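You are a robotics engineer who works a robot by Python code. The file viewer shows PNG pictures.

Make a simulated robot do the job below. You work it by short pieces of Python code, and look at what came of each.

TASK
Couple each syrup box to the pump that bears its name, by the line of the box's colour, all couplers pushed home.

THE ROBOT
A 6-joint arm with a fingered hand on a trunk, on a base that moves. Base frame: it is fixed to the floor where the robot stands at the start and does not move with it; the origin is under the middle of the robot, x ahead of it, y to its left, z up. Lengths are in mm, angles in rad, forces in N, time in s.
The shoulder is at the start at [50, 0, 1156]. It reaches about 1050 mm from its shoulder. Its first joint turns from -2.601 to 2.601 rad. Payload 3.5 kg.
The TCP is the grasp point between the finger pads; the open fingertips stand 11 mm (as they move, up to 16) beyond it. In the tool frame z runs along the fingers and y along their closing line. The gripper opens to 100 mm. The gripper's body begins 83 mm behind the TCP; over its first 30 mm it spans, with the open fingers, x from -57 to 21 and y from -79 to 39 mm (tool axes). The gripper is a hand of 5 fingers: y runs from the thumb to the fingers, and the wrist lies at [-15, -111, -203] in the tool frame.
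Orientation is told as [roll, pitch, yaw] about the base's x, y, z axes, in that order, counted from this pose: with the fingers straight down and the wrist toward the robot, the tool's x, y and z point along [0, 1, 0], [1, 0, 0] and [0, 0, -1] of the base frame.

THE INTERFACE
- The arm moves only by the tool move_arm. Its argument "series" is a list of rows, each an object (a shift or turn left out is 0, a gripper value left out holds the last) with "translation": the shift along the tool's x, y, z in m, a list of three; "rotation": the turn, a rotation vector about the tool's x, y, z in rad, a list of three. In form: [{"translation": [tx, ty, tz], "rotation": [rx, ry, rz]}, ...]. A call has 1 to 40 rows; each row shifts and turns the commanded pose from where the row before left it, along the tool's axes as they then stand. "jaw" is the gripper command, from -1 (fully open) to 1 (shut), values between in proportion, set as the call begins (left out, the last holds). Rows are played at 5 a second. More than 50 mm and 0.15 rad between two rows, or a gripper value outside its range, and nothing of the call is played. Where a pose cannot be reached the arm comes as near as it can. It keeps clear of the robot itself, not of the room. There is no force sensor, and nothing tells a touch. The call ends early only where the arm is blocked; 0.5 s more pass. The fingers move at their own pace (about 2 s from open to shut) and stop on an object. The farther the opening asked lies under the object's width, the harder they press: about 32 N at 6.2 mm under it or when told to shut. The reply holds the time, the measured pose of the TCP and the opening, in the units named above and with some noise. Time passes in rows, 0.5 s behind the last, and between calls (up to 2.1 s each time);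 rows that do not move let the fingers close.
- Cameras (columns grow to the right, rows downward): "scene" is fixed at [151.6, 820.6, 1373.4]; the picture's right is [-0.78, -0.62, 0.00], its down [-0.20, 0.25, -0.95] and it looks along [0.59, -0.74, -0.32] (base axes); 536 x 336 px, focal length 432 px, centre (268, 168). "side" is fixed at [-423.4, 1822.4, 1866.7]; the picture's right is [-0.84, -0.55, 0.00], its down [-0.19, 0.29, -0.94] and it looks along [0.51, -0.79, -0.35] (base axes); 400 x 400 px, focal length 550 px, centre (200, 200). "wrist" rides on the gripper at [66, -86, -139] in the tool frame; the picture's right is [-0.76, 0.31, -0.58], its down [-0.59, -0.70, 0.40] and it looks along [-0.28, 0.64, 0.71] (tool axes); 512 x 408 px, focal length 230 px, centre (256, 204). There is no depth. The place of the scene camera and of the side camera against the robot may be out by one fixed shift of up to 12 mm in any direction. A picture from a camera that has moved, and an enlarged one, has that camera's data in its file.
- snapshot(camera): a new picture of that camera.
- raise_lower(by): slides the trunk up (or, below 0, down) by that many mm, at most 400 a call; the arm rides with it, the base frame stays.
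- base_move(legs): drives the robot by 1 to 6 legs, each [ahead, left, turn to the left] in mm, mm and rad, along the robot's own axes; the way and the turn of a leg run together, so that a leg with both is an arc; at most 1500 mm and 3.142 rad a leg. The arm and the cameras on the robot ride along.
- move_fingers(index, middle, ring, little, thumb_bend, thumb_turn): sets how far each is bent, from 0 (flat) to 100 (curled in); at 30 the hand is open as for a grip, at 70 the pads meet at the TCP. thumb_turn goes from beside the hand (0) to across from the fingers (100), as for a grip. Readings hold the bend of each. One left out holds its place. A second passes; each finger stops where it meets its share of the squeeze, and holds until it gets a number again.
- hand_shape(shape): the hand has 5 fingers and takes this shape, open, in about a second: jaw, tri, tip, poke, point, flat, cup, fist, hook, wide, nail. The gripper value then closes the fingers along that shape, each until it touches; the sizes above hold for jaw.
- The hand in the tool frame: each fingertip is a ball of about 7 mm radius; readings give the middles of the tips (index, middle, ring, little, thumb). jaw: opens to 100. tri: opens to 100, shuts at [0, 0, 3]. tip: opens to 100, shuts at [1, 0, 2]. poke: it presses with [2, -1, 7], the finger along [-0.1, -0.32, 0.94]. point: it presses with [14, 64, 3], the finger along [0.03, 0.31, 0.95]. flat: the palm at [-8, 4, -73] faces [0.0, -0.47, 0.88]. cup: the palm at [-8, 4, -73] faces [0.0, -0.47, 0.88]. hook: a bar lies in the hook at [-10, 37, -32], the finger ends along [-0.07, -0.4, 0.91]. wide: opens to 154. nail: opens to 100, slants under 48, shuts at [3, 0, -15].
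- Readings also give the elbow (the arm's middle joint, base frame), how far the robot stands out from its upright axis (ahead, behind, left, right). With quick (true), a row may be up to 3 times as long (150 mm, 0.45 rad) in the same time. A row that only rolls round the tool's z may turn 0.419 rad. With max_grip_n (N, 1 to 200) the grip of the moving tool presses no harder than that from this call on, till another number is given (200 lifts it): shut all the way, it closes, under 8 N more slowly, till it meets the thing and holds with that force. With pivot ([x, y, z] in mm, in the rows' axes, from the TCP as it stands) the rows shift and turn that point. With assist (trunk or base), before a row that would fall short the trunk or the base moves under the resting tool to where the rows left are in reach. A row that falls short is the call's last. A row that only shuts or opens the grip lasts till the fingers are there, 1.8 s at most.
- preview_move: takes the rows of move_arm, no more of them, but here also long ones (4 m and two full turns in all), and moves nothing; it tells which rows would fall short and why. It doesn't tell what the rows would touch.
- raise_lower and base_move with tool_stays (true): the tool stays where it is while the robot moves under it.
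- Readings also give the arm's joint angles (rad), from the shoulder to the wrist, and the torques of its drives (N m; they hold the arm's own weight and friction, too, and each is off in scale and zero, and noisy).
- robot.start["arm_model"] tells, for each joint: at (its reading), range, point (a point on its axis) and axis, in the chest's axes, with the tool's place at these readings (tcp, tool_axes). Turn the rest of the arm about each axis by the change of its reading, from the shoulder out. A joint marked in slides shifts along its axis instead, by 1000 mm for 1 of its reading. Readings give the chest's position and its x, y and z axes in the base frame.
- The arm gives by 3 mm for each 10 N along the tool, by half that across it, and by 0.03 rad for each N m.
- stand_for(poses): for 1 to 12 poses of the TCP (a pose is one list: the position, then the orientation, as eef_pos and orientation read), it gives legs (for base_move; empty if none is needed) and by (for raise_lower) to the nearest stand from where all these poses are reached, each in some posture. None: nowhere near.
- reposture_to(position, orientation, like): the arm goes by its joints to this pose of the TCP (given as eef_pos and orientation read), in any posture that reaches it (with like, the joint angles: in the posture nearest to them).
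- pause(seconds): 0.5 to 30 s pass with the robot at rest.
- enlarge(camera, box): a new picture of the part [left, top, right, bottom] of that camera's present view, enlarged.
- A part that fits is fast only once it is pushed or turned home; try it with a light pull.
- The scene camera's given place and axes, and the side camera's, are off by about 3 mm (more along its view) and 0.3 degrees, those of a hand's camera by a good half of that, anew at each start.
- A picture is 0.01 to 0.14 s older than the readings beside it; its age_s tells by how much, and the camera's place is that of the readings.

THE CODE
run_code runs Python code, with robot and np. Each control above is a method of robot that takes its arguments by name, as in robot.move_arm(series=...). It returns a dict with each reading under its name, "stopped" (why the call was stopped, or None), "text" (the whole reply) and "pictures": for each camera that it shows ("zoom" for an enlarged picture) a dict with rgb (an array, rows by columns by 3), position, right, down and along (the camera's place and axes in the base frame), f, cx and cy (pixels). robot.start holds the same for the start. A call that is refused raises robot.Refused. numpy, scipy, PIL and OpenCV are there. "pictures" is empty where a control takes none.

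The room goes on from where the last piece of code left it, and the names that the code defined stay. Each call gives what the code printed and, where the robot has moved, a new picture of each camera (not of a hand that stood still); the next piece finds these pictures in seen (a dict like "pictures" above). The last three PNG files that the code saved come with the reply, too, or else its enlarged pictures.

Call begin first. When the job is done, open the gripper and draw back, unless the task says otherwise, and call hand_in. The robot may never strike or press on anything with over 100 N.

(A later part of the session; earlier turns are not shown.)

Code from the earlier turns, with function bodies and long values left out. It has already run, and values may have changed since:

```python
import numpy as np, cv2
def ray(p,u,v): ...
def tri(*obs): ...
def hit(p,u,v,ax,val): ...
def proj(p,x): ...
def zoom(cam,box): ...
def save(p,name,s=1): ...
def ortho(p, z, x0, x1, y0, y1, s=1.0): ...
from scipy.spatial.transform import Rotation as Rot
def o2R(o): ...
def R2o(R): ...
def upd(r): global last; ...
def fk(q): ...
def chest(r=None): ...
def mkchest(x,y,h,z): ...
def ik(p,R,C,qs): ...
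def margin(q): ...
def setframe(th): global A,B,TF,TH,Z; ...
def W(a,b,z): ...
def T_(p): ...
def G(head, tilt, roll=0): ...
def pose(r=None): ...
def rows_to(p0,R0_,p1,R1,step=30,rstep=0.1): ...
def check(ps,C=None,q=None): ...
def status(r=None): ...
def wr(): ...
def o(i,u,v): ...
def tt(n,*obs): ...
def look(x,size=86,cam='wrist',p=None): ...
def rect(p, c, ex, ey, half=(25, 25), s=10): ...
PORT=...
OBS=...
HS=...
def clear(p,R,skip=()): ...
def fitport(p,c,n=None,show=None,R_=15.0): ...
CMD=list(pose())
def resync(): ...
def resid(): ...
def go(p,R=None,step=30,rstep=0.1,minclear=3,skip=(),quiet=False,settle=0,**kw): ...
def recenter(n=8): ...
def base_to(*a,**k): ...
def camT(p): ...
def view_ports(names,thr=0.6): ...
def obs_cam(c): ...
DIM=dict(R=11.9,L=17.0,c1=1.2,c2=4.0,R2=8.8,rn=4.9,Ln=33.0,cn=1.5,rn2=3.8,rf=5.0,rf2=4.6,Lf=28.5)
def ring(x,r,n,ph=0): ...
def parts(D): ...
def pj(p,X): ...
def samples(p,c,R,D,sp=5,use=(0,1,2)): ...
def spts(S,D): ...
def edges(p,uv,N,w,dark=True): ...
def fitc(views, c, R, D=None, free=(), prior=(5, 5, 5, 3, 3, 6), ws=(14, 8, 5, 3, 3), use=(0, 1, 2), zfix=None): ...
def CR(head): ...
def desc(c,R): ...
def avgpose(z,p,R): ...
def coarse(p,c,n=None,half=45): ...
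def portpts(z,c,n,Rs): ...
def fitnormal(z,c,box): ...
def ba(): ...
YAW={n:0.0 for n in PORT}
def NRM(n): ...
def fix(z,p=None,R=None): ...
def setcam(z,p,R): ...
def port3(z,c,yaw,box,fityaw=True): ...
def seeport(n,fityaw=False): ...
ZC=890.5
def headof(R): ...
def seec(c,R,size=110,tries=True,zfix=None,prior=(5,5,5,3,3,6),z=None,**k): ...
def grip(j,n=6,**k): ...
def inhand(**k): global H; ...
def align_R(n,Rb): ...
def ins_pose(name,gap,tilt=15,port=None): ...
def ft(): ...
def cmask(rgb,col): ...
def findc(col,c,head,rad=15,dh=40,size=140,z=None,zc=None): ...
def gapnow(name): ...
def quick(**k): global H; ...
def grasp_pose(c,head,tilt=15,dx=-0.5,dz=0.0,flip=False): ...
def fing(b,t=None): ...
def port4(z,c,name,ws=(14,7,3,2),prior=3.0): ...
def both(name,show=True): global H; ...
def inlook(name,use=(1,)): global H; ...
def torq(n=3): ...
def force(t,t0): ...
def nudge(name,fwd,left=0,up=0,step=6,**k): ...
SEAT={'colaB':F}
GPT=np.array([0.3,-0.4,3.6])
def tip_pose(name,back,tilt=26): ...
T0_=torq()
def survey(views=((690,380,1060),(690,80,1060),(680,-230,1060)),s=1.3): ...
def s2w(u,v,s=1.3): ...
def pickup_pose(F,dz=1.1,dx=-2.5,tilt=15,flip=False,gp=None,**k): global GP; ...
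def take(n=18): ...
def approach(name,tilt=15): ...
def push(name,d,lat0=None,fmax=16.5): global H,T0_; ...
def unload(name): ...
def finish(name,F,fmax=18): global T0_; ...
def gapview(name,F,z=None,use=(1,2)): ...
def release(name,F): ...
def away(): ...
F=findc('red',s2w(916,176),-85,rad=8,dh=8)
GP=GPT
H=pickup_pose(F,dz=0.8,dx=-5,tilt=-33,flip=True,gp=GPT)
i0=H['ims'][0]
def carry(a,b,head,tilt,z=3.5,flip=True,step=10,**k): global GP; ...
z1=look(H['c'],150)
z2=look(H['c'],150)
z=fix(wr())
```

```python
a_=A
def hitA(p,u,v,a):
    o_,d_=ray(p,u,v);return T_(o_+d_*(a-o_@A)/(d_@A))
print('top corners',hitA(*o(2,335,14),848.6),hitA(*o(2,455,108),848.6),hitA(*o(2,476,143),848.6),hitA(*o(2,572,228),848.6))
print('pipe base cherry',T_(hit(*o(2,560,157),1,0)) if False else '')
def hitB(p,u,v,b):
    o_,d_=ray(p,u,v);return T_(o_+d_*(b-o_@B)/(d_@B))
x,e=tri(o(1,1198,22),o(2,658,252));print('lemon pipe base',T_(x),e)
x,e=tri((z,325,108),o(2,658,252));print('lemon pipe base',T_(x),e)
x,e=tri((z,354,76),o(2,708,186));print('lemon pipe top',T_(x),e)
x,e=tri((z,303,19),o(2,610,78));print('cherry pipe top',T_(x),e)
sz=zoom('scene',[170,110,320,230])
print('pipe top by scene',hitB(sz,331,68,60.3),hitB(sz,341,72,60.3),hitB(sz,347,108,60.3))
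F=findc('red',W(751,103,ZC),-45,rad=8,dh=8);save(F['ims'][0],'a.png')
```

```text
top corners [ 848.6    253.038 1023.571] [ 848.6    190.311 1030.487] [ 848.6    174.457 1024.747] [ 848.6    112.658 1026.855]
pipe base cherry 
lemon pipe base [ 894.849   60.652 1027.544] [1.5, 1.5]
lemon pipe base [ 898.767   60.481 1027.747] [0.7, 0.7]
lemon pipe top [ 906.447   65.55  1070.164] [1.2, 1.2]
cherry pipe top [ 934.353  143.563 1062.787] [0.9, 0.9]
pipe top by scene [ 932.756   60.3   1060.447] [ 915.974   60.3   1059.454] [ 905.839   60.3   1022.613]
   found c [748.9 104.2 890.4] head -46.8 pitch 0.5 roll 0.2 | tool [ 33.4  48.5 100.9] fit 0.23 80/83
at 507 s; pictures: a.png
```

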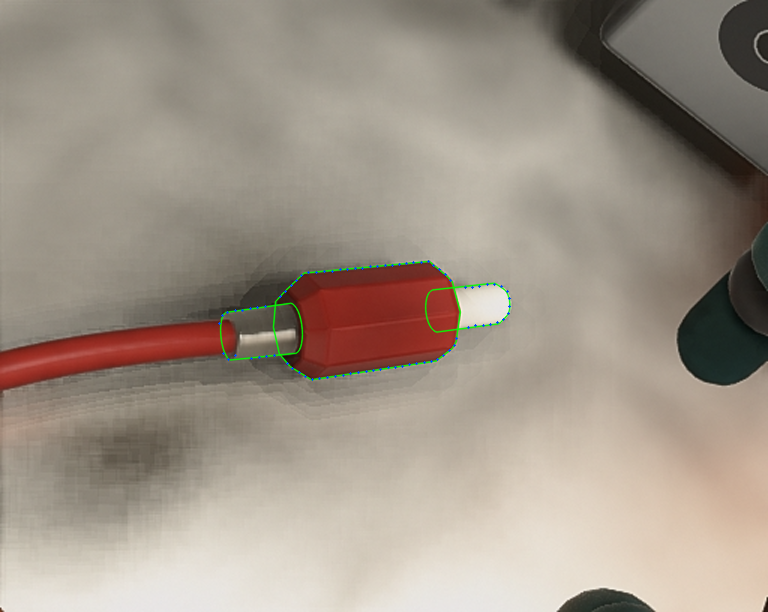

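```python
OBS.update({'pumps':((848,935),(28,333),(880,1029)),'pipes':((890,935),(52,308),(880,1072)),'panel':((928,945),(10,355),(880,1125))})
HS[17]=((69,-92,-146),22)
upd(robot.hand_shape(shape='tri'));grip(0.35,2)
go(W(720,100,970),G(20,15));go(W(740,105,950),G(-46,15))
H=pickup_pose(F);save(H['ims'][0],'a.png');ft()
```

```text
grip 32.2 [[8.9, 23.2, 4.2], [-9.3, 23.0, 4.4]] [-0.3, -22.9, 2.8] [58.0, 57.0, 94.0, 96.0, 57.0, 100.0] res [ 1.   0.8  0.8  0.2 -0.1 -0.1]
t 512.9 cmd [720. 100. 970.] res [ 0.9  0.9  0.7 -0.1  0.  -0.1] w 32.5 q [-0.04  1.53  0.    0.09 -0.6  -1.16  1.5 ]
t 515.8 cmd [740. 105. 950.] res [ 0.6  0.5  0.8  0.1 -0.  -0. ] w 32.5 q [-0.1   1.51  0.    0.25 -0.59 -1.88  2.49]
   cpl c [748.4 105.2 890. ] head -46.7 pitch -0.1 roll 0.3 | tool [-2.3  1.3 23. ] fit 0.33 103/117
   off [-1.  -1.4 -0.3]
t 519.0 cmd [745.3 105.  898. ] res [ 0.4  1.3  0.7  0.1  0.1 -0.2] w 32.5 q [-0.1   1.44  0.    0.26 -0.58 -1.83  2.54]
   cpl c [748.5 105.  890.6] head -46.7 pitch -0.0 roll 0.4 | tool [ 1.2 -1.6  8.6] fit 0.47 115/131
   correction [ 0.9  0.9 -3.5]
t 519.9 cmd [746.1 105.8 894.5] res [ 0.2  0.2  0.   0.1  0.1 -0.2] w 32.5 q [-0.1   1.44  0.    0.26 -0.58 -1.83  2.54]
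   cpl c [748.3 104.9 889.5] head -46.5 pitch -0.0 roll 0.5 | tool [ 1.6 -0.5  5.5] fit 0.24 122/135
   want [ 2.1 -0.4  5.2]
      tips [8.9, 23.2, 4.2] [-9.2, 23.1, 3.5] [0.2, -23.8, 2.3] [57.0, 57.0, 93.0, 96.0, 57.0, 100.0] 32.5
at 520 s; pictures: scene, wrist, side, a.png
```

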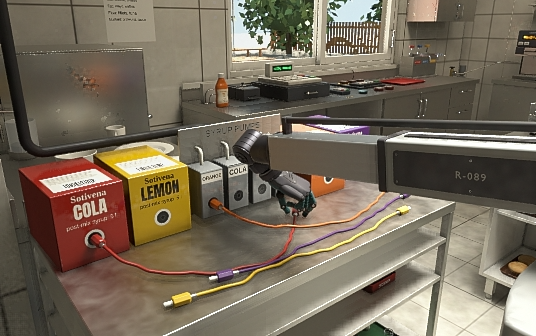

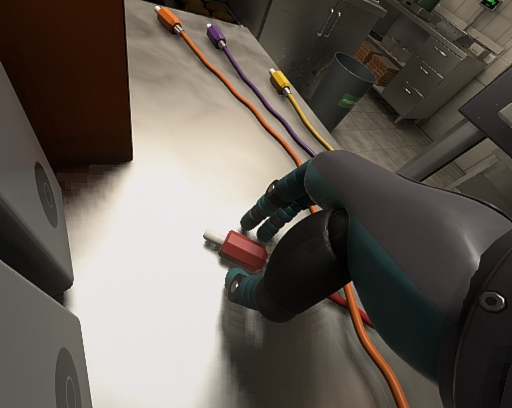

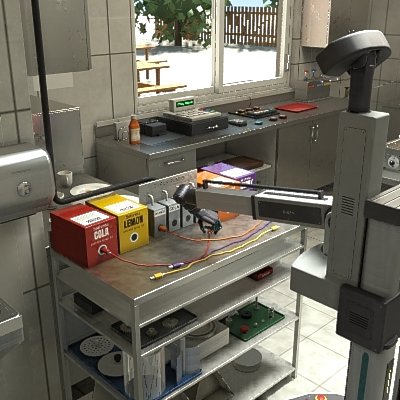

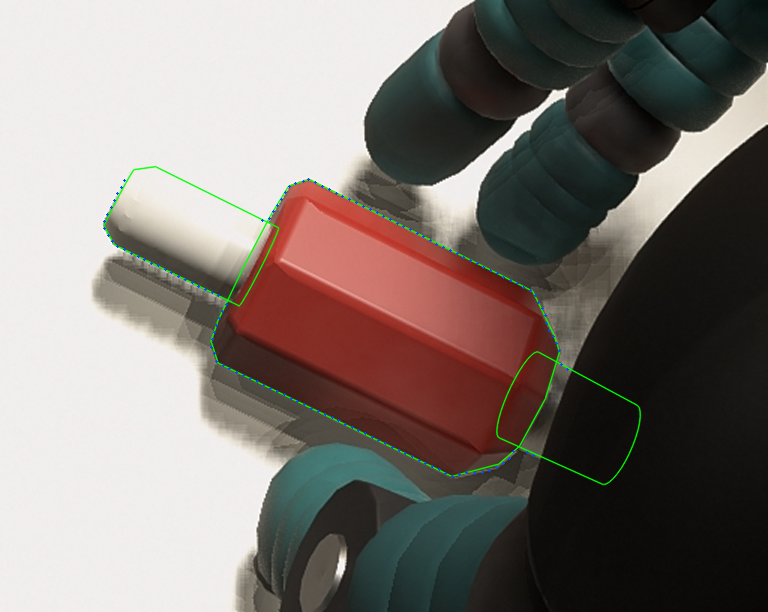

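```python
take()
go(CMD[0]+Z*10,step=6,settle=1);quick()
go(W(780,135,918),G(-30,15),step=10,settle=1);quick()
go(W(790,185,934),G(-12,15),step=10,settle=1);quick();ft()
d=approach('colaP')
```

```text
grip 13.8 [[7.5, 13.9, 4.1], [-7.8, 14.8, 3.0]] [0.2, -15.2, 3.3] [63.0, 64.0, 99.0, 100.0, 64.0, 100.0] res [ 0.2  0.2 -0.1  0.1  0.1 -0.2]
      tips [7.5, 13.9, 4.1] [-7.8, 14.8, 3.0] [0.2, -15.2, 3.3] [63.0, 64.0, 100.0, 100.0, 64.0, 100.0] 15.5
   t 523.0 c [748.  104.3 889.8] head -46.7 pitch -2.1 roll 1.6 | tool [1.9 0.1 5.1] 84/102 w 15.5
t 523.9 cmd [746.1 105.8 904.5] res [ 1.   0.3  0.   0.1  0.1 -0.2] w 15.5 q [-0.1   1.45  0.    0.26 -0.58 -1.84  2.54]
   t 523.9 c [747.8 104.4 901. ] head -46.6 pitch -1.5 roll 2.6 | tool [ 2.  -0.1  4.7] 96/110 w 15.5
t 525.7 cmd [780. 135. 918.] res [1.  0.  0.  0.  0.1 0.2] w 15.5 q [-0.15  1.47  0.    0.26 -0.65 -1.71  2.32]
   t 525.7 c [783.  133.5 914.7] head -29.6 pitch -0.9 roll 2.6 | tool [ 2.1 -0.3  4.5] 98/107 w 15.5
t 527.4 cmd [790. 185. 934.] res [-0.3  0.4  0.2  0.3 -0.1 -0. ] w 15.5 q [-0.21  1.49  0.    0.24 -0.68 -1.57  2.12]
   t 527.4 c [792.5 184.6 929.9] head -11.6 pitch -0.4 roll 2.9 | tool [ 2.  -0.1  4.7] 105/112 w 15.5
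      tips [7.5, 13.9, 4.1] [-7.9, 14.9, 3.9] [0.2, -15.2, 3.3] [63.0, 64.0, 100.0, 100.0, 64.0, 100.0] 15.5
t 529.5 cmd [782.8 220.5 938.7] res [ 0.7  1.  -1.5 -0.1  0.2 -0. ] w 15.4 q [-0.26  1.49  0.    0.21 -0.69 -1.47  2.  ]
   t 529.5 c [785.6 221.2 933.4] head 0.5 pitch -0.3 roll 2.5 | tool [ 2.  -0.1  4.7] 120/128 w 15.4
t 530.2 cmd [788.8 220.5 938.7] res [ 0.7 -0.4  0.2  0.1  0.2  0. ] w 15.4 q [-0.26  1.5   0.    0.22 -0.69 -1.47  2.  ]
   t 530.2 c [792.1 220.4 935. ] head -0.2 pitch 0.2 roll 2.7 | tool [ 2.  -0.1  4.7] 121/129 w 15.4
   port [849.  220.6 935.2] good 0.99 | gap 24.1 left 0.36 up 0.08 | by readings 23.9 0.3 -0.4
t 531.3 cmd [801.  220.9 938.8] res [1.7 0.3 0.8 0.1 0.2 0. ] w 15.5 q [-0.25  1.5   0.    0.23 -0.69 -1.47  1.99]
   t 531.3 c [804.4 221.  935.7] head -0.5 pitch -0.1 roll 2.9 | tool [ 2.  -0.2  4.6] 120/131 w 15.5
   port [849.1 221.8 935.6] good 0.97 | gap 11.9 left 1.13 up -0.09 | by readings 11.6 -0.1 -1.0
t 532.2 cmd [809.9 222.  938.7] res [ 0.5  0.  -0.2  0.1  0.2  0. ] w 15.5 q [-0.25  1.5   0.    0.24 -0.69 -1.47  1.99]
   t 532.2 c [813.1 222.1 934.9] head -0.7 pitch -0.2 roll 2.9 | tool [ 2.  -0.2  4.7] 120/131 w 15.5
   port [848.9 222.1 936.8] good 0.92 | gap 3.1 left 0.40 up 1.98 | by readings 2.9 -1.1 -0.1
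t 533.0 cmd [809.9 222.3 940.3] res [ 0.3 -0.2  0.2  0.1  0.   0. ] w 15.5 q [-0.25  1.5   0.    0.24 -0.69 -1.47  1.99]
   t 533.0 c [812.8 222.6 936.7] head -0.5 pitch -0.0 roll 2.9 | tool [ 2.  -0.2  4.6] 122/129 w 15.5
   port [849.1 221.8 936.3] good 0.97 | gap 3.7 left -0.49 up -0.43 | by readings 3.3 -1.7 -2.0
at 533 s; pictures: scene, wrist, side, a.png
```

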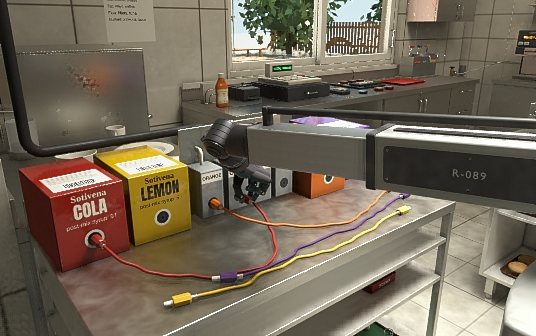

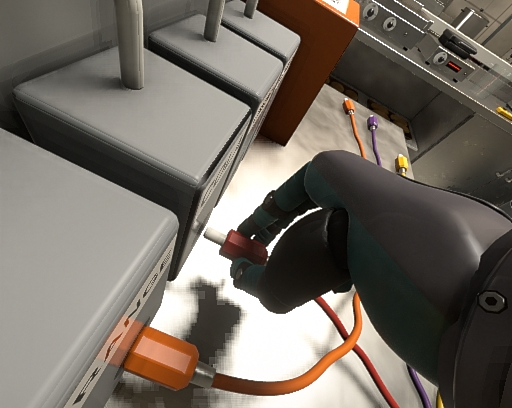

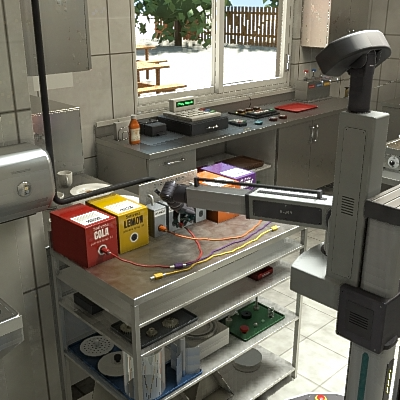

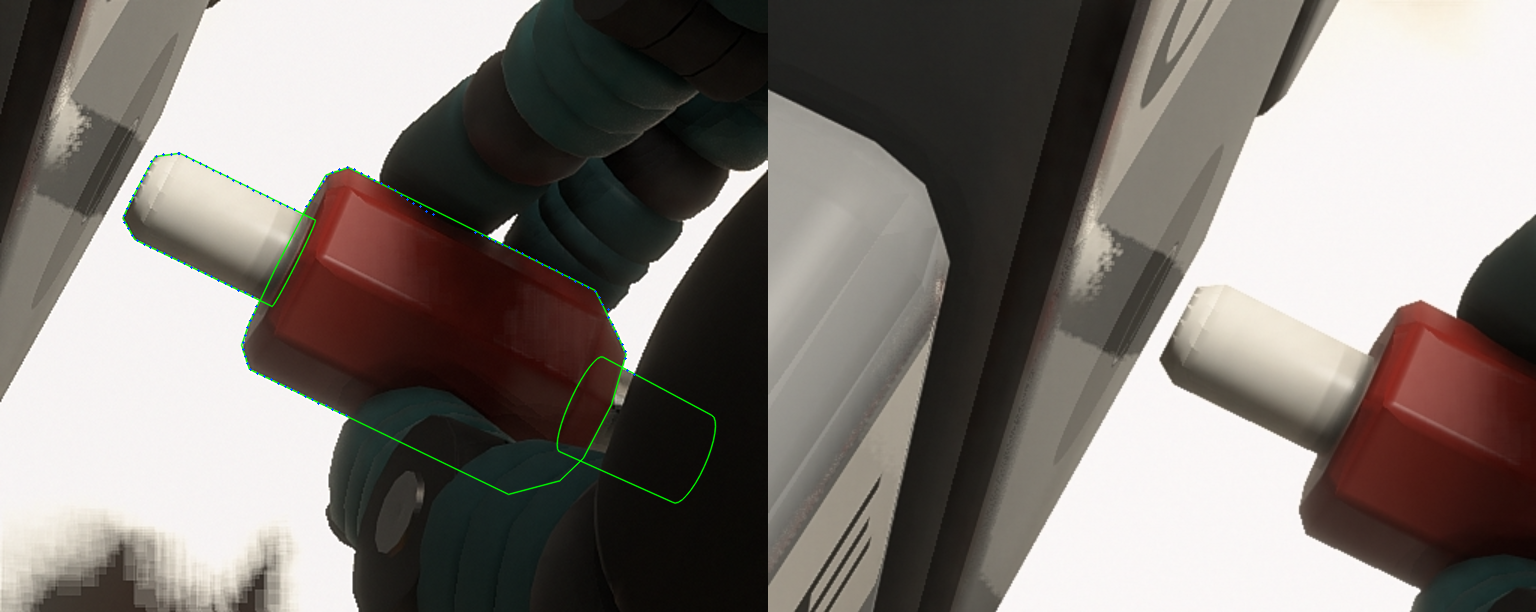

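```python
_both=both
def both(name,show=True):
    c,d,g_=_both(name,show);z=H['z'];n=NRM(name);lat=np.cross(Z,n)
    if g_>=0.6 and np.linalg.norm(c-PORT[name])<=4:
        r=c-z['position'];r/=np.linalg.norm(r);w=0.7 if name[-1]=='P' else 0.4
        c2=c-w*((c-PORT[name])@r)*r;dd=c2-(H['c']+H['R'][:,0]*DIM['Ln']);d=np.array([dd@n,dd@lat,dd[2]]);print('   blended',d.round(2))
    return c,d,g_
def enter(name,d):
    global T0_
    T0_=torq();x0=H['ct'].copy()
    nudge(name,d[0]+4.5,np.clip(d[1],-1,1)*0.7,np.clip(d[2],-1,1)*0.7,step=2.5,quiet=True)
    f=force(torq(2),T0_);im=inlook(name);depth=15.7-((PORT[name]-H['c'])@NRM(name)-17)
    print('   F',f.round(1),'depth %.1f'%depth,'slip',(H['ct']-x0).round(1));save(im,'a.png');return f,depth
nudge('colaP',0,-0.9,-1.0,quiet=True);c,d,g_=both('colaP')
f,depth=enter('colaP',d)
```

```text
t 533.6 c [812.5 221.2 934.5] head -0.7 pitch -0.2 roll 2.9 | tool [ 2.  -0.2  4.7] 119/131 w 15.5
   port [849.1 221.5 935.7] good 0.97 | gap 3.9 left 0.68 up 1.24 | by readings 3.5 -0.3 0.2
   blended [3.98 0.24 0.43]
   t 535.7 c [820.2 221.3 935.4] head -0.7 pitch -0.9 roll 2.5 | tool [ 1.6 -0.   4.9] 67/74 | shoulder gap 11.5 left -0.7 up -0.7 tq [-0.72, 17.9, 0.82, 1.5, -0.4, 0.36, 0.18]
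   F [2.1 0.8 1. ] depth 4.2 slip [-0.4  0.1  0.2]
at 536 s; pictures: scene, wrist, side, a.png
```

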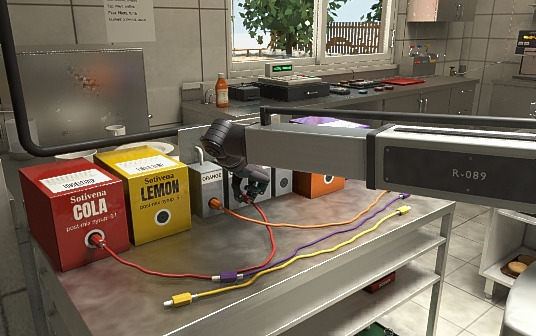

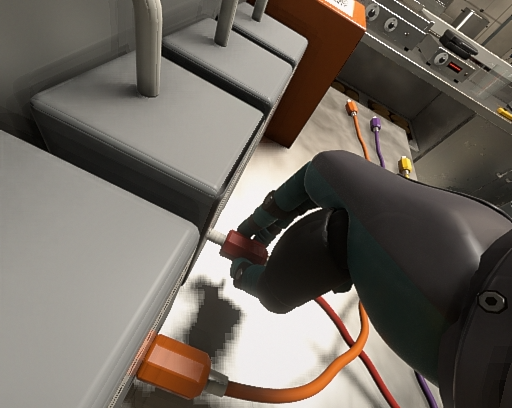

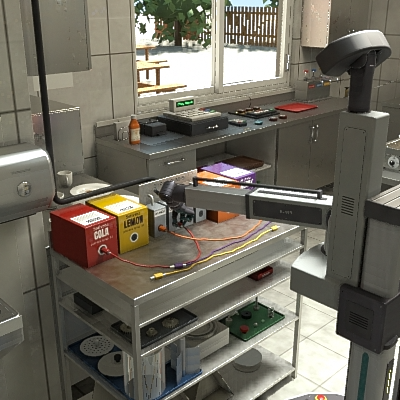

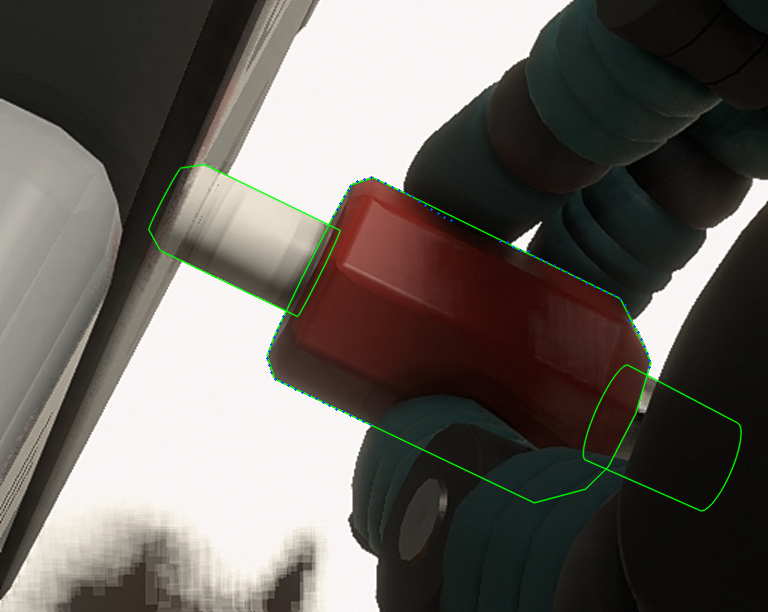

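```python
def drive(name,fmax=16.5,maxadv=24):
    adv=0;f=force(torq(2),T0_);ims=[]
    while adv<maxadv:
        s=3 if f[0]<8 else 2
        nudge(name,s,np.clip(0.12*(headof(H['R'])-YAW[name]),-.5,.5),np.clip(0.1*np.degrees(H['R'][2,0]),-.4,.4),step=1.5,quiet=True);adv+=s
        f=force(torq(2),T0_);print('   adv',adv,'F',f.round(1));ims.append(inlook(name))
        if f[0]>fmax: break
    save(np.hstack([ims[len(ims)//2],ims[-1]]),'a.png')
drive('colaP')
```

```text
adv 3 F [5.2 1.5 0.4]
   t 537.2 c [822.  221.  935.2] head -1.2 pitch -1.2 roll 2.5 | tool [ 1.3 -0.   4.8] 68/76 | shoulder gap 9.7 left -0.4 up -0.5 tq [-1.21, 18.35, 0.34, 4.55, -0.4, 0.96, 0.19]
   adv 6 F [3.6 0.7 0.8]
   t 538.5 c [825.  221.  934.4] head -0.6 pitch -1.0 roll 2.6 | tool [ 1.4 -0.   4.9] 67/75 | shoulder gap 6.7 left -0.4 up 0.3 tq [-0.69, 18.08, 0.76, 2.42, -0.53, 0.53, 0.17]
   adv 9 F [7.7 1.8 1.1]
   t 539.7 c [826.  219.8 935.2] head -0.1 pitch -1.8 roll 2.3 | tool [0.7 0.  4.8] 68/76 | shoulder gap 5.7 left 0.8 up -0.5 tq [-1.28, 19.05, 1.29, 7.44, -0.72, 1.48, 0.22]
   adv 12 F [10.8  2.6  0.1]
   t 540.9 c [827.1 220.4 935.5] head -0.2 pitch -1.6 roll 2.3 | tool [-0.   0.1  4.7] 57/69 | shoulder gap 4.6 left 0.2 up -0.8 tq [-1.93, 19.05, 0.93, 10.68, -0.54, 2.19, 0.3]
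   adv 14 F [13.7  1.4 -0.2]
   t 541.9 c [828.  220.3 935.1] head 0.4 pitch -2.3 roll 2.3 | tool [-1.2  0.   4.7] 44/62 | shoulder gap 3.7 left 0.3 up -0.4 tq [-0.1, 19.26, 1.01, 14.06, -0.84, 2.64, 0.46]
   adv 16 F [14.5  2.1 -0.4]
   t 542.9 c [827.7 219.9 935.2] head 0.3 pitch -2.5 roll 2.3 | tool [-1.7  0.   4.6] 40/52 | shoulder gap 4.0 left 0.6 up -0.5 tq [-1.04, 19.93, 0.96, 14.45, -0.88, 2.76, 0.4]
   adv 18 F [11.1  2.3 -0.4]
   t 543.9 c [832.2 220.6 934. ] head 0.4 pitch -2.8 roll 1.5 | tool [-1.3 -0.   4.8] 29/39 | shoulder gap -0.5 left -0.0 up 0.7 tq [-1.27, 19.0, 0.54, 10.89, -0.47, 2.12, 0.32]
   adv 20 F [14.8  2.4 -0.2]
   t 545.1 c [833.  220.9 934.5] head -0.1 pitch -3.0 roll 1.3 | tool [-2.1  0.1  4.7] 30/35 | shoulder gap -1.2 left -0.3 up 0.2 tq [-1.78, 19.9, 0.99, 15.15, -0.86, 2.85, 0.4]
   adv 22 F [16.4  2.5 -0.6]
   t 546.1 c [832.  221.  934.9] head -0.7 pitch -2.9 roll 1.1 | tool [-2.9  0.   4.3] 29/32 | shoulder gap -0.3 left -0.4 up -0.3 tq [-1.51, 20.08, 0.59, 16.39, -0.72, 3.28, 0.35]
   adv 24 F [19.8  2.7 -2.7]
   t 547.1 c [833.9 220.5 935.1] head -1.4 pitch -3.0 roll 1.2 | tool [-3.   0.1  4.2] 25/31 | shoulder gap -2.1 left 0.1 up -0.4 tq [-1.55, 19.21, 0.7, 19.94, -0.69, 3.81, 0.57]
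at 547 s; pictures: scene, wrist, side, a.png
```

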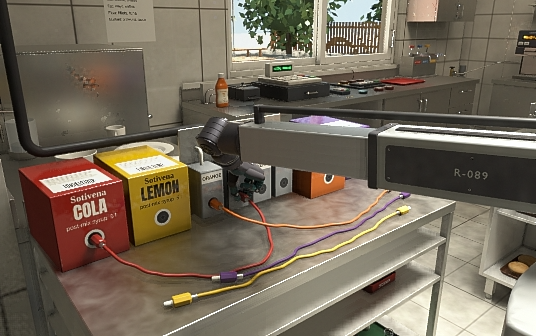

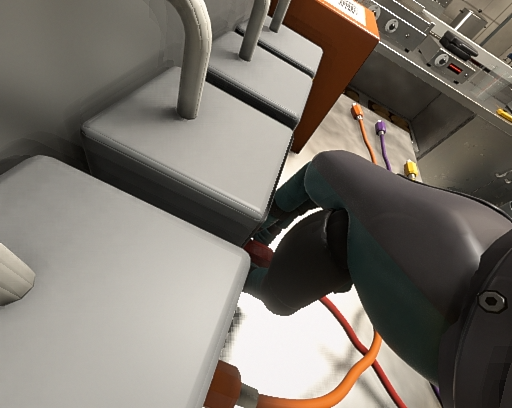

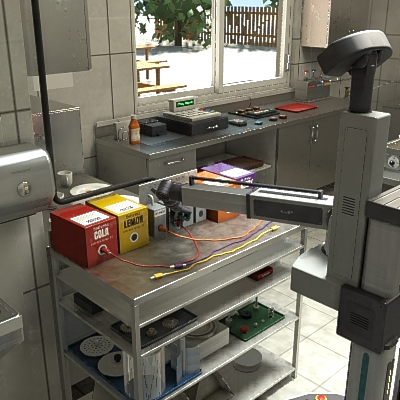

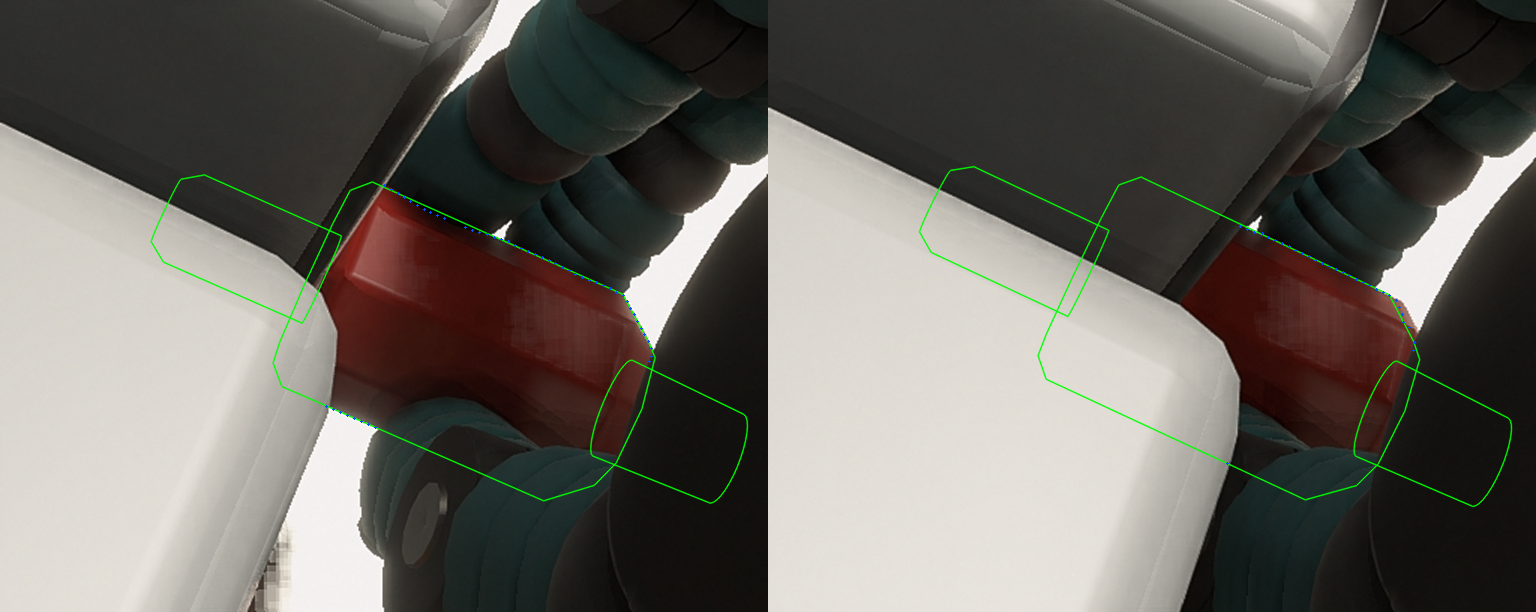

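```python
def letgo(name):
    unload(name)
    for i in range(5):
        nudge(name,-1.5,0,step=1,quiet=True);f=force(torq(2),T0_)
        if f[0]<-3.5: break
    print('   pull',f.round(1));nudge(name,1.8,0,step=1,quiet=True)
    fing(57);nudge(name,-7,0,3,step=4,quiet=True)
    go(CMD[0]+Z*22-A*6,minclear=-10,step=10,quiet=True)
    p,R=tip_pose(name,34,tilt=24);go(p+Z*26,R,settle=2,quiet=True)
    F=dict(c=PORT[name]-NRM(name)*17.3,R=CR(YAW[name]+1)@Rot.from_euler('x',np.arcsin(H['R'][2,1])).as_matrix())
    F=gapview(name,F);F=gapview(name,F,z=F['z']);save(F['ims'][0],'a.png');SEAT[name]=F;return F
F=letgo('colaP')
```

```text
unloaded [-0.3  1.  -2.1]
   pull [-3.6  0.8 -2.7]
      tips [6.1, 24.4, 5.0] [-11.1, 25.2, 4.0] [-4.3, -26.1, 2.4] [55.0, 56.0, 100.0, 100.0, 55.0, 100.0] 36.7
       c [832.5 221.  934.6] head -0.7 pitch 1.3 roll 3.0 tool [ 5.9 -1.5 34.5] 115/128 | GAP 0.14 (good 0.63; readings -0.8) port [849.7 221.1 935.8]
       c [832.5 221.2 934.9] head -0.6 pitch 1.7 roll 4.3 tool [ 5.9 -1.6 34.2] 116/128 | GAP 0.17 (good 0.63; readings -0.8) port [849.7 221.1 935.8]
at 555 s; pictures: scene, wrist, side, a.png
```

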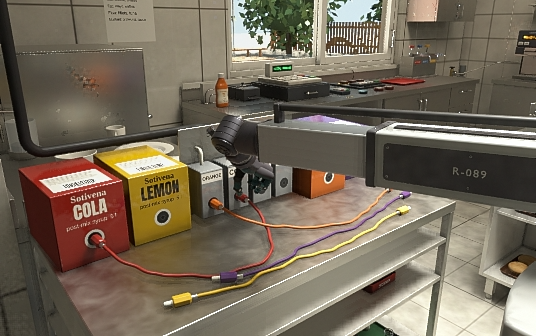

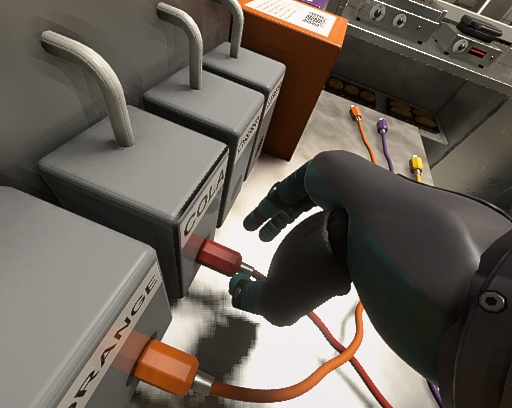

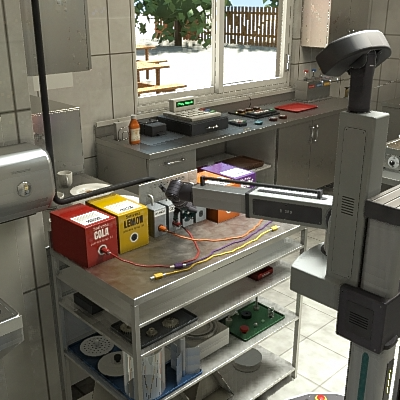

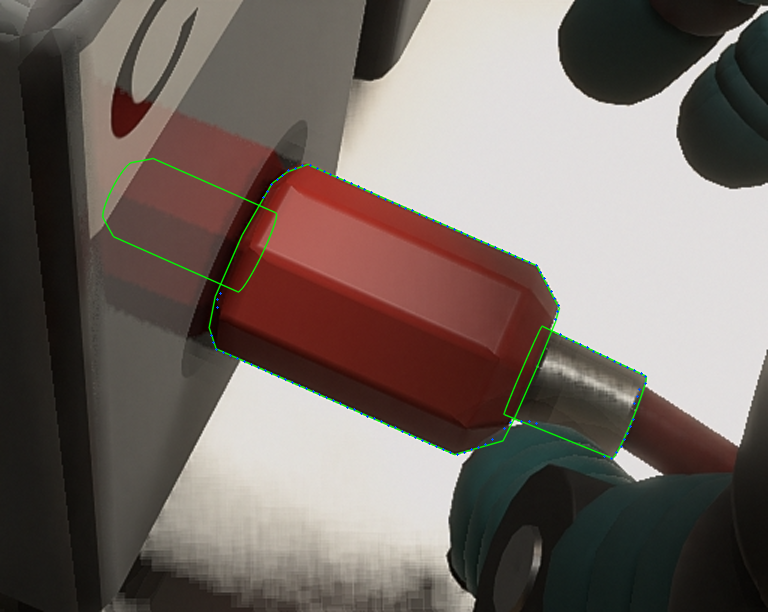

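```python
go(CMD[0]+Z*45-A*40,step=20,quiet=True);grip(0.3,3)
go(W(690,300,1060),G(90,0));save(survey(((670,480,1060),(660,260,1060),(660,20,1060),(660,-230,1060))),'a.png')
```

```text
grip 32.7 [[9.2, 22.9, 3.2], [-9.1, 25.0, 4.4]] [-0.1, -25.5, 2.4] [56.0, 56.0, 94.0, 96.0, 57.0, 100.0] res [-0.5 -0.6 -0.2  0.3  0.3  0.1]
t 560.9 cmd [ 690.  300. 1060.] res [ 0.7  0.4  0.4 -0.1  0.3  0.1] w 33.1 q [-0.24  1.72  0.    0.07 -0.16 -1.09  0.26]
at 570 s; pictures: scene, wrist, side, a.png
```

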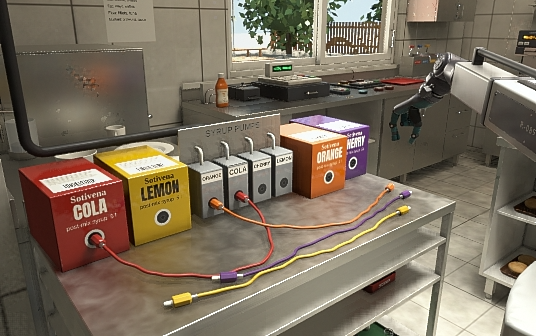

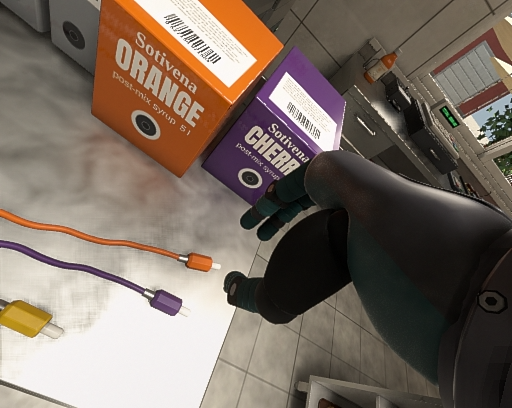

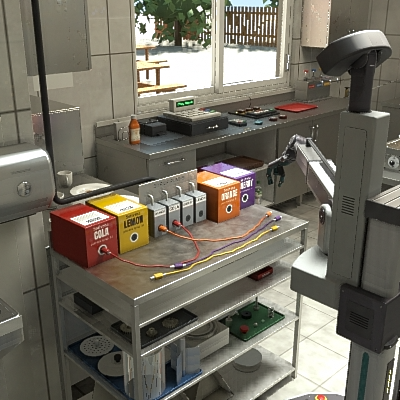

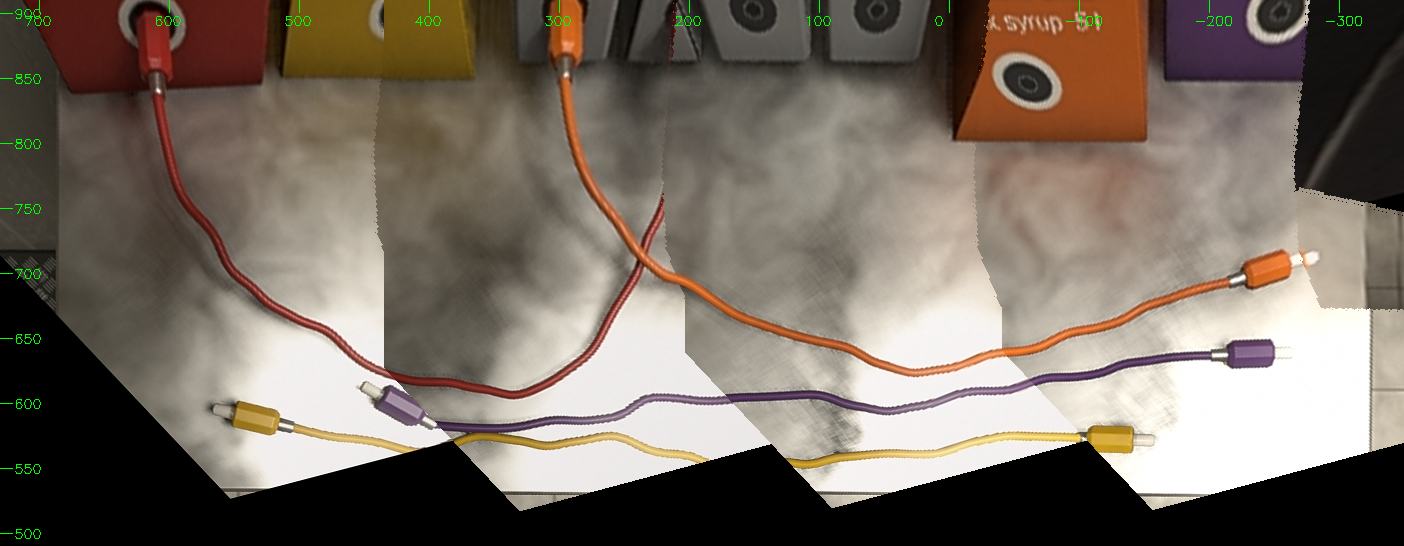

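```python
HS[16]=((-15,-111,-203),52)
recenter(6);upd(robot.hand_shape(shape='tip'));grip(0.33,6)
go(W(680,-265,950),G(98,-12),settle=2)
F=findc('orange',s2w(1268,269),-78,rad=8,dh=8)
for h in (-35,-45,-55):
    GP=np.array([0,-.4,3.5]);p,R=grasp_pose(W(706,-222,ZC),h);print(h,clear(p,R),check([(p,R)],q=np.array([0,1.4,0,.2,-.7,-1.5,2.5])))
H=pickup_pose(F,dz=0.8,dx=-3,tilt=-15,flip=True,gp=GPT);i0=H['ims'][0]
grip(1.0,5,max_grip_n=16);upd(robot.move_fingers(little=100));ft();quick()
def carry(a,b,head,tilt,z=3.0,flip=True,step=10,dx=-3,**k):
    global GP
    GP=GPT;p,R=grasp_pose(W(a,b,ZC),head,tilt=tilt,dx=dx,dz=z,flip=flip);go(p,R,step=step,settle=1,**k)
go(CMD[0]+Z*2.5,step=3,quiet=True)
carry(698,-222,-48,-15);quick()
carry(692,-203,-12,-15);quick()
save(np.hstack([i0,H['ims'][0]]),'a.png')
```

```text
recentered [ 0.05 -0.53 -0.32  0.17  0.31  0.08]
   grip 35.4 [[-0.3, 23.6, 4.0], [-9.3, -12.0, -31.3]] [-0.2, -24.3, 3.0] [56.0, 91.0, 94.0, 96.0, 57.0, 100.0] res [ 0.2  1.1 -1.8 -0.   0.  -0. ]
t 574.9 cmd [ 680. -265.  950.] res [ 2.5 -1.6 -0.7  0.2  0.  -0.3] w 35.9 q [ 0.67  1.52  0.    0.18  0.4  -0.96 -1.01]
   found c [ 699.6 -241.3  891.6] head -72.2 pitch 0.5 roll 0.2 | tool [34.2 20.3 51.6] fit 0.08 103/108
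-35 (np.float64(-1.1), 'orB', 17) (np.float64(0.2913032803774741), array([[ 0.358,  1.433,  0.   ,  0.235, -0.697, -1.417,  2.02 ]]))
-45 (np.float64(4.2), 'orB', 17) (np.float64(0.22525591153058572), array([[ 0.351,  1.437,  0.   ,  0.257, -0.685, -1.534,  2.156]]))
-55 (np.float64(1.8), 'orB', 16) (np.float64(0.1577605849844111), array([[ 0.35 ,  1.441,  0.   ,  0.279, -0.66 , -1.646,  2.289]]))
   cpl c [ 699.4 -240.7  890.8] head -72.1 pitch 0.4 roll 0.0 | tool [ 3.3 -1.4 21.9] fit 0.28 107/114
   off [-1.3  0.7  0.4]
t 578.2 cmd [ 697.5 -237.   897.9] res [ 1.1 -0.3 -1.7  0.1 -0.1 -0.4] w 35.9 q [ 0.63  1.44  0.    0.18  0.48 -0.9  -1.22]
   cpl c [ 698.4 -240.2  890.4] head -72.5 pitch 1.0 roll -0.2 | tool [-1.6 -0.2  7. ] fit 0.27 114/126
   correction [ 0.1  0.4 -2. ]
t 578.9 cmd [ 697.6 -236.6  895.9] res [ 0.6 -1.   0.7  0.1 -0.1 -0.4] w 35.9 q [ 0.63  1.44  0.    0.18  0.48 -0.9  -1.22]
   cpl c [ 699.5 -241.5  891.3] head -72.2 pitch 0.7 roll -0.0 | tool [-2.7 -0.   5.6] fit 0.21 111/118
   want [-2.4 -0.4  5.1]
   grip 19.8 [[1.2, 16.9, 2.9], [-8.3, -15.4, -43.1]] [0.1, -12.3, 2.1] [61.0, 98.0, 99.0, 100.0, 65.0, 100.0] res [ 0.6 -1.   0.7  0.1 -0.1 -0.4]
      tips [1.2, 16.9, 2.9] [-8.0, -17.3, -45.9] [0.1, -12.3, 2.1] [61.0, 100.0, 100.0, 100.0, 65.0, 100.0] 14.5
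   cpl c [ 697.8 -240.3  894.9] head -70.1 pitch -1.3 roll 3.2 | tool [-2.1 -1.3  1.7] fit 0.80 49/80
t 584.1 cmd [ 695.9 -219.   897.1] res [ 2.9 -0.4 -0.4 -0.1 -0.1 -0.2] w 14.5 q [ 0.66  1.44  0.    0.21  0.65 -1.15 -1.66]
   cpl c [ 703.4 -219.8  890.5] head -44.8 pitch -6.9 roll -1.9 | tool [-2.   3.8  6.9] fit 0.32 82/96
t 586.0 cmd [ 688.5 -201.9  897.1] res [ 1.9  0.  -0.3  0.3 -0.3 -0.1] w 14.5 q [ 0.67  1.45  0.    0.26  0.69 -1.56 -2.16]
   t 586.0 c [ 694.4 -199.1  890.5] head -10.3 pitch -10.3 roll -0.4 | tool [-1.5  4.   7.3] 79/94 w 14.5
at 586 s; pictures: scene, wrist, side, a.png
```

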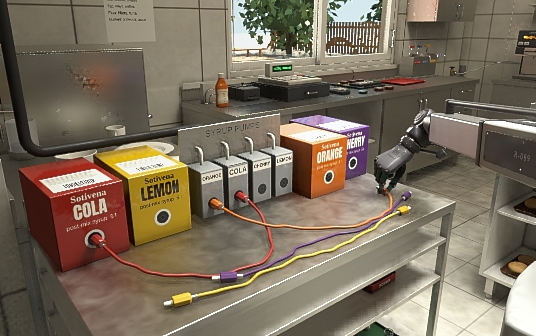

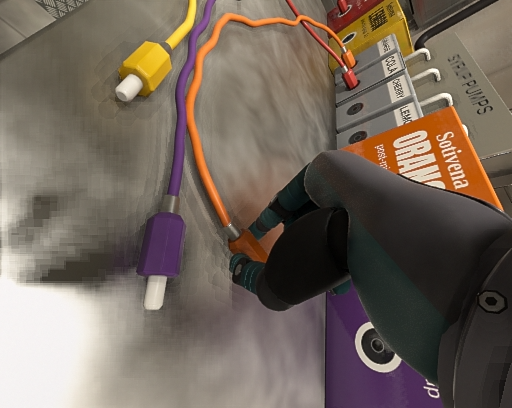

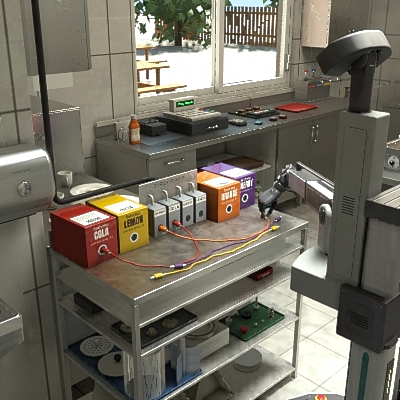

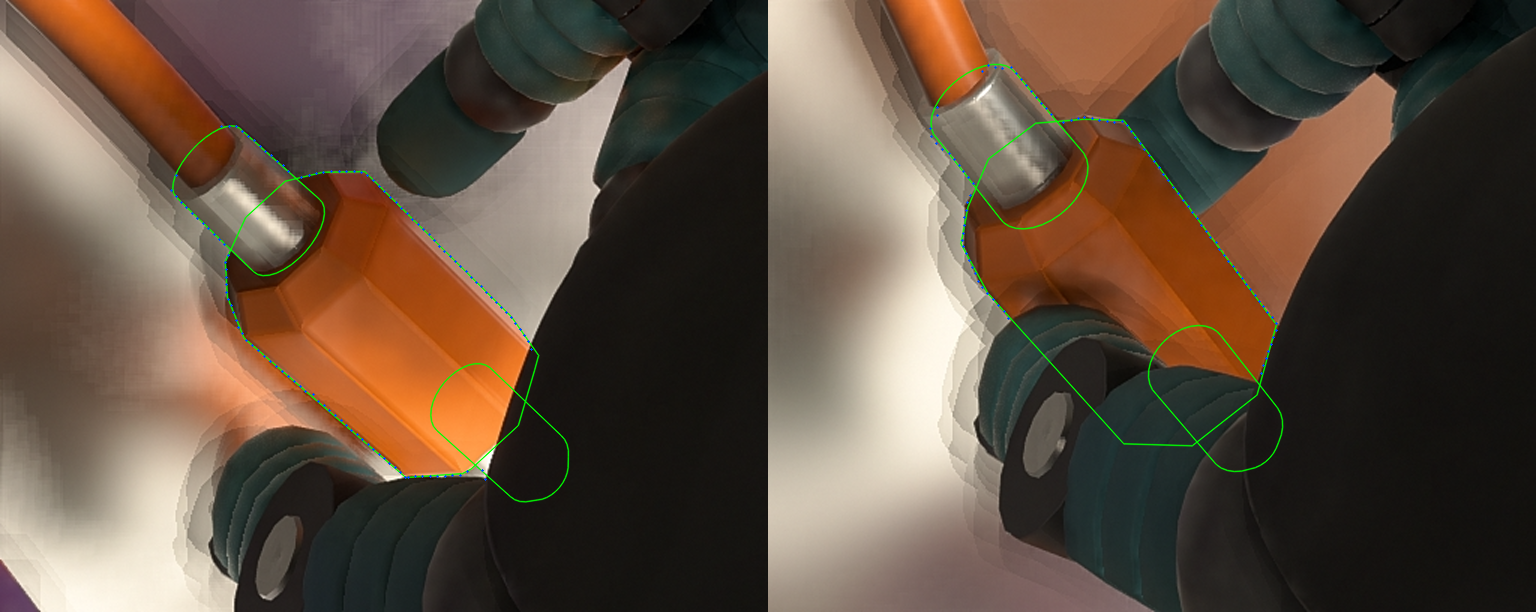

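```python
carry(686,-218,-12,-20,z=2.0);quick()
grip(0.5,4);grip(0.25,4)
go(CMD[0]+Z*6,step=3,quiet=True);go(CMD[0]+Z*40,step=10,quiet=True)
go(W(690,-230,990),G(120,0),quiet=True);go(W(660,-250,990),G(90,0),settle=2)
F=findc('orange',W(700,-230,ZC),-45,rad=15,dh=24,size=120);save(F['ims'][0],'a.png')
save(survey(((660,260,1060),(660,20,1060),(660,-230,1060))),'b.png')
for tl in (15,18):
    GP=np.array([0,-.4,3.5]);p,R=grasp_pose(F['c'],headof(F['R']),tilt=tl,dx=-2.5,dz=1.1);print(clear(p,R),check([(p,R)],q=np.array([0,1.4,0,.2,-.7,-1.5,2.5])))
```

```text
t 587.4 cmd [ 682.2 -216.8  896. ] res [ 1.1  0.1  0.7 -0.1 -0.1 -0.1] w 14.5 q [ 0.7   1.44  0.    0.25  0.72 -1.51 -2.24]
   t 587.4 c [ 687.3 -213.   890.4] head -12.7 pitch -6.3 roll -0.0 | tool [-1.2  3.9  7.2] 87/96 w 14.5
   grip 23.3 [[1.2, 18.7, 3.9], [-7.8, -16.0, -45.7]] [2.9, -13.9, 2.1] [59.0, 99.0, 100.0, 100.0, 64.0, 100.0] res [ 0.6 -0.8 -1.1 -0.2  0.1 -0.2]
   grip 38.6 [[0.4, 24.5, 4.1], [-9.0, -11.9, -33.4]] [0.3, -26.1, 1.5] [55.0, 92.0, 94.0, 96.0, 54.0, 100.0] res [ 0.6 -0.7 -1.1 -0.2  0.1 -0.1]
t 598.7 cmd [ 660. -250.  990.] res [ 1.2 -1.1 -1.  -0.1  0.  -0.3] w 31.9 q [ 0.7   1.58  0.    0.17  0.44 -1.1  -0.8 ]
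   found c [ 683.7 -215.1  887.8] head -30.6 pitch -0.4 roll 0.4 | tool [ 35.9  22.9 101.8] fit 0.90 29/56
(np.float64(24.9), 'orB', 17) (np.float64(0.390557175273179), array([[ 0.362,  1.423,  0.   ,  0.201, -0.698, -1.357,  1.963]]))
(np.float64(32.2), 'orB', 17) (np.float64(0.4184433837625272), array([[ 0.359,  1.416,  0.   ,  0.192, -0.717, -1.315,  2.006]]))
at 608 s; pictures: scene, wrist, side, a.png, b.png
```

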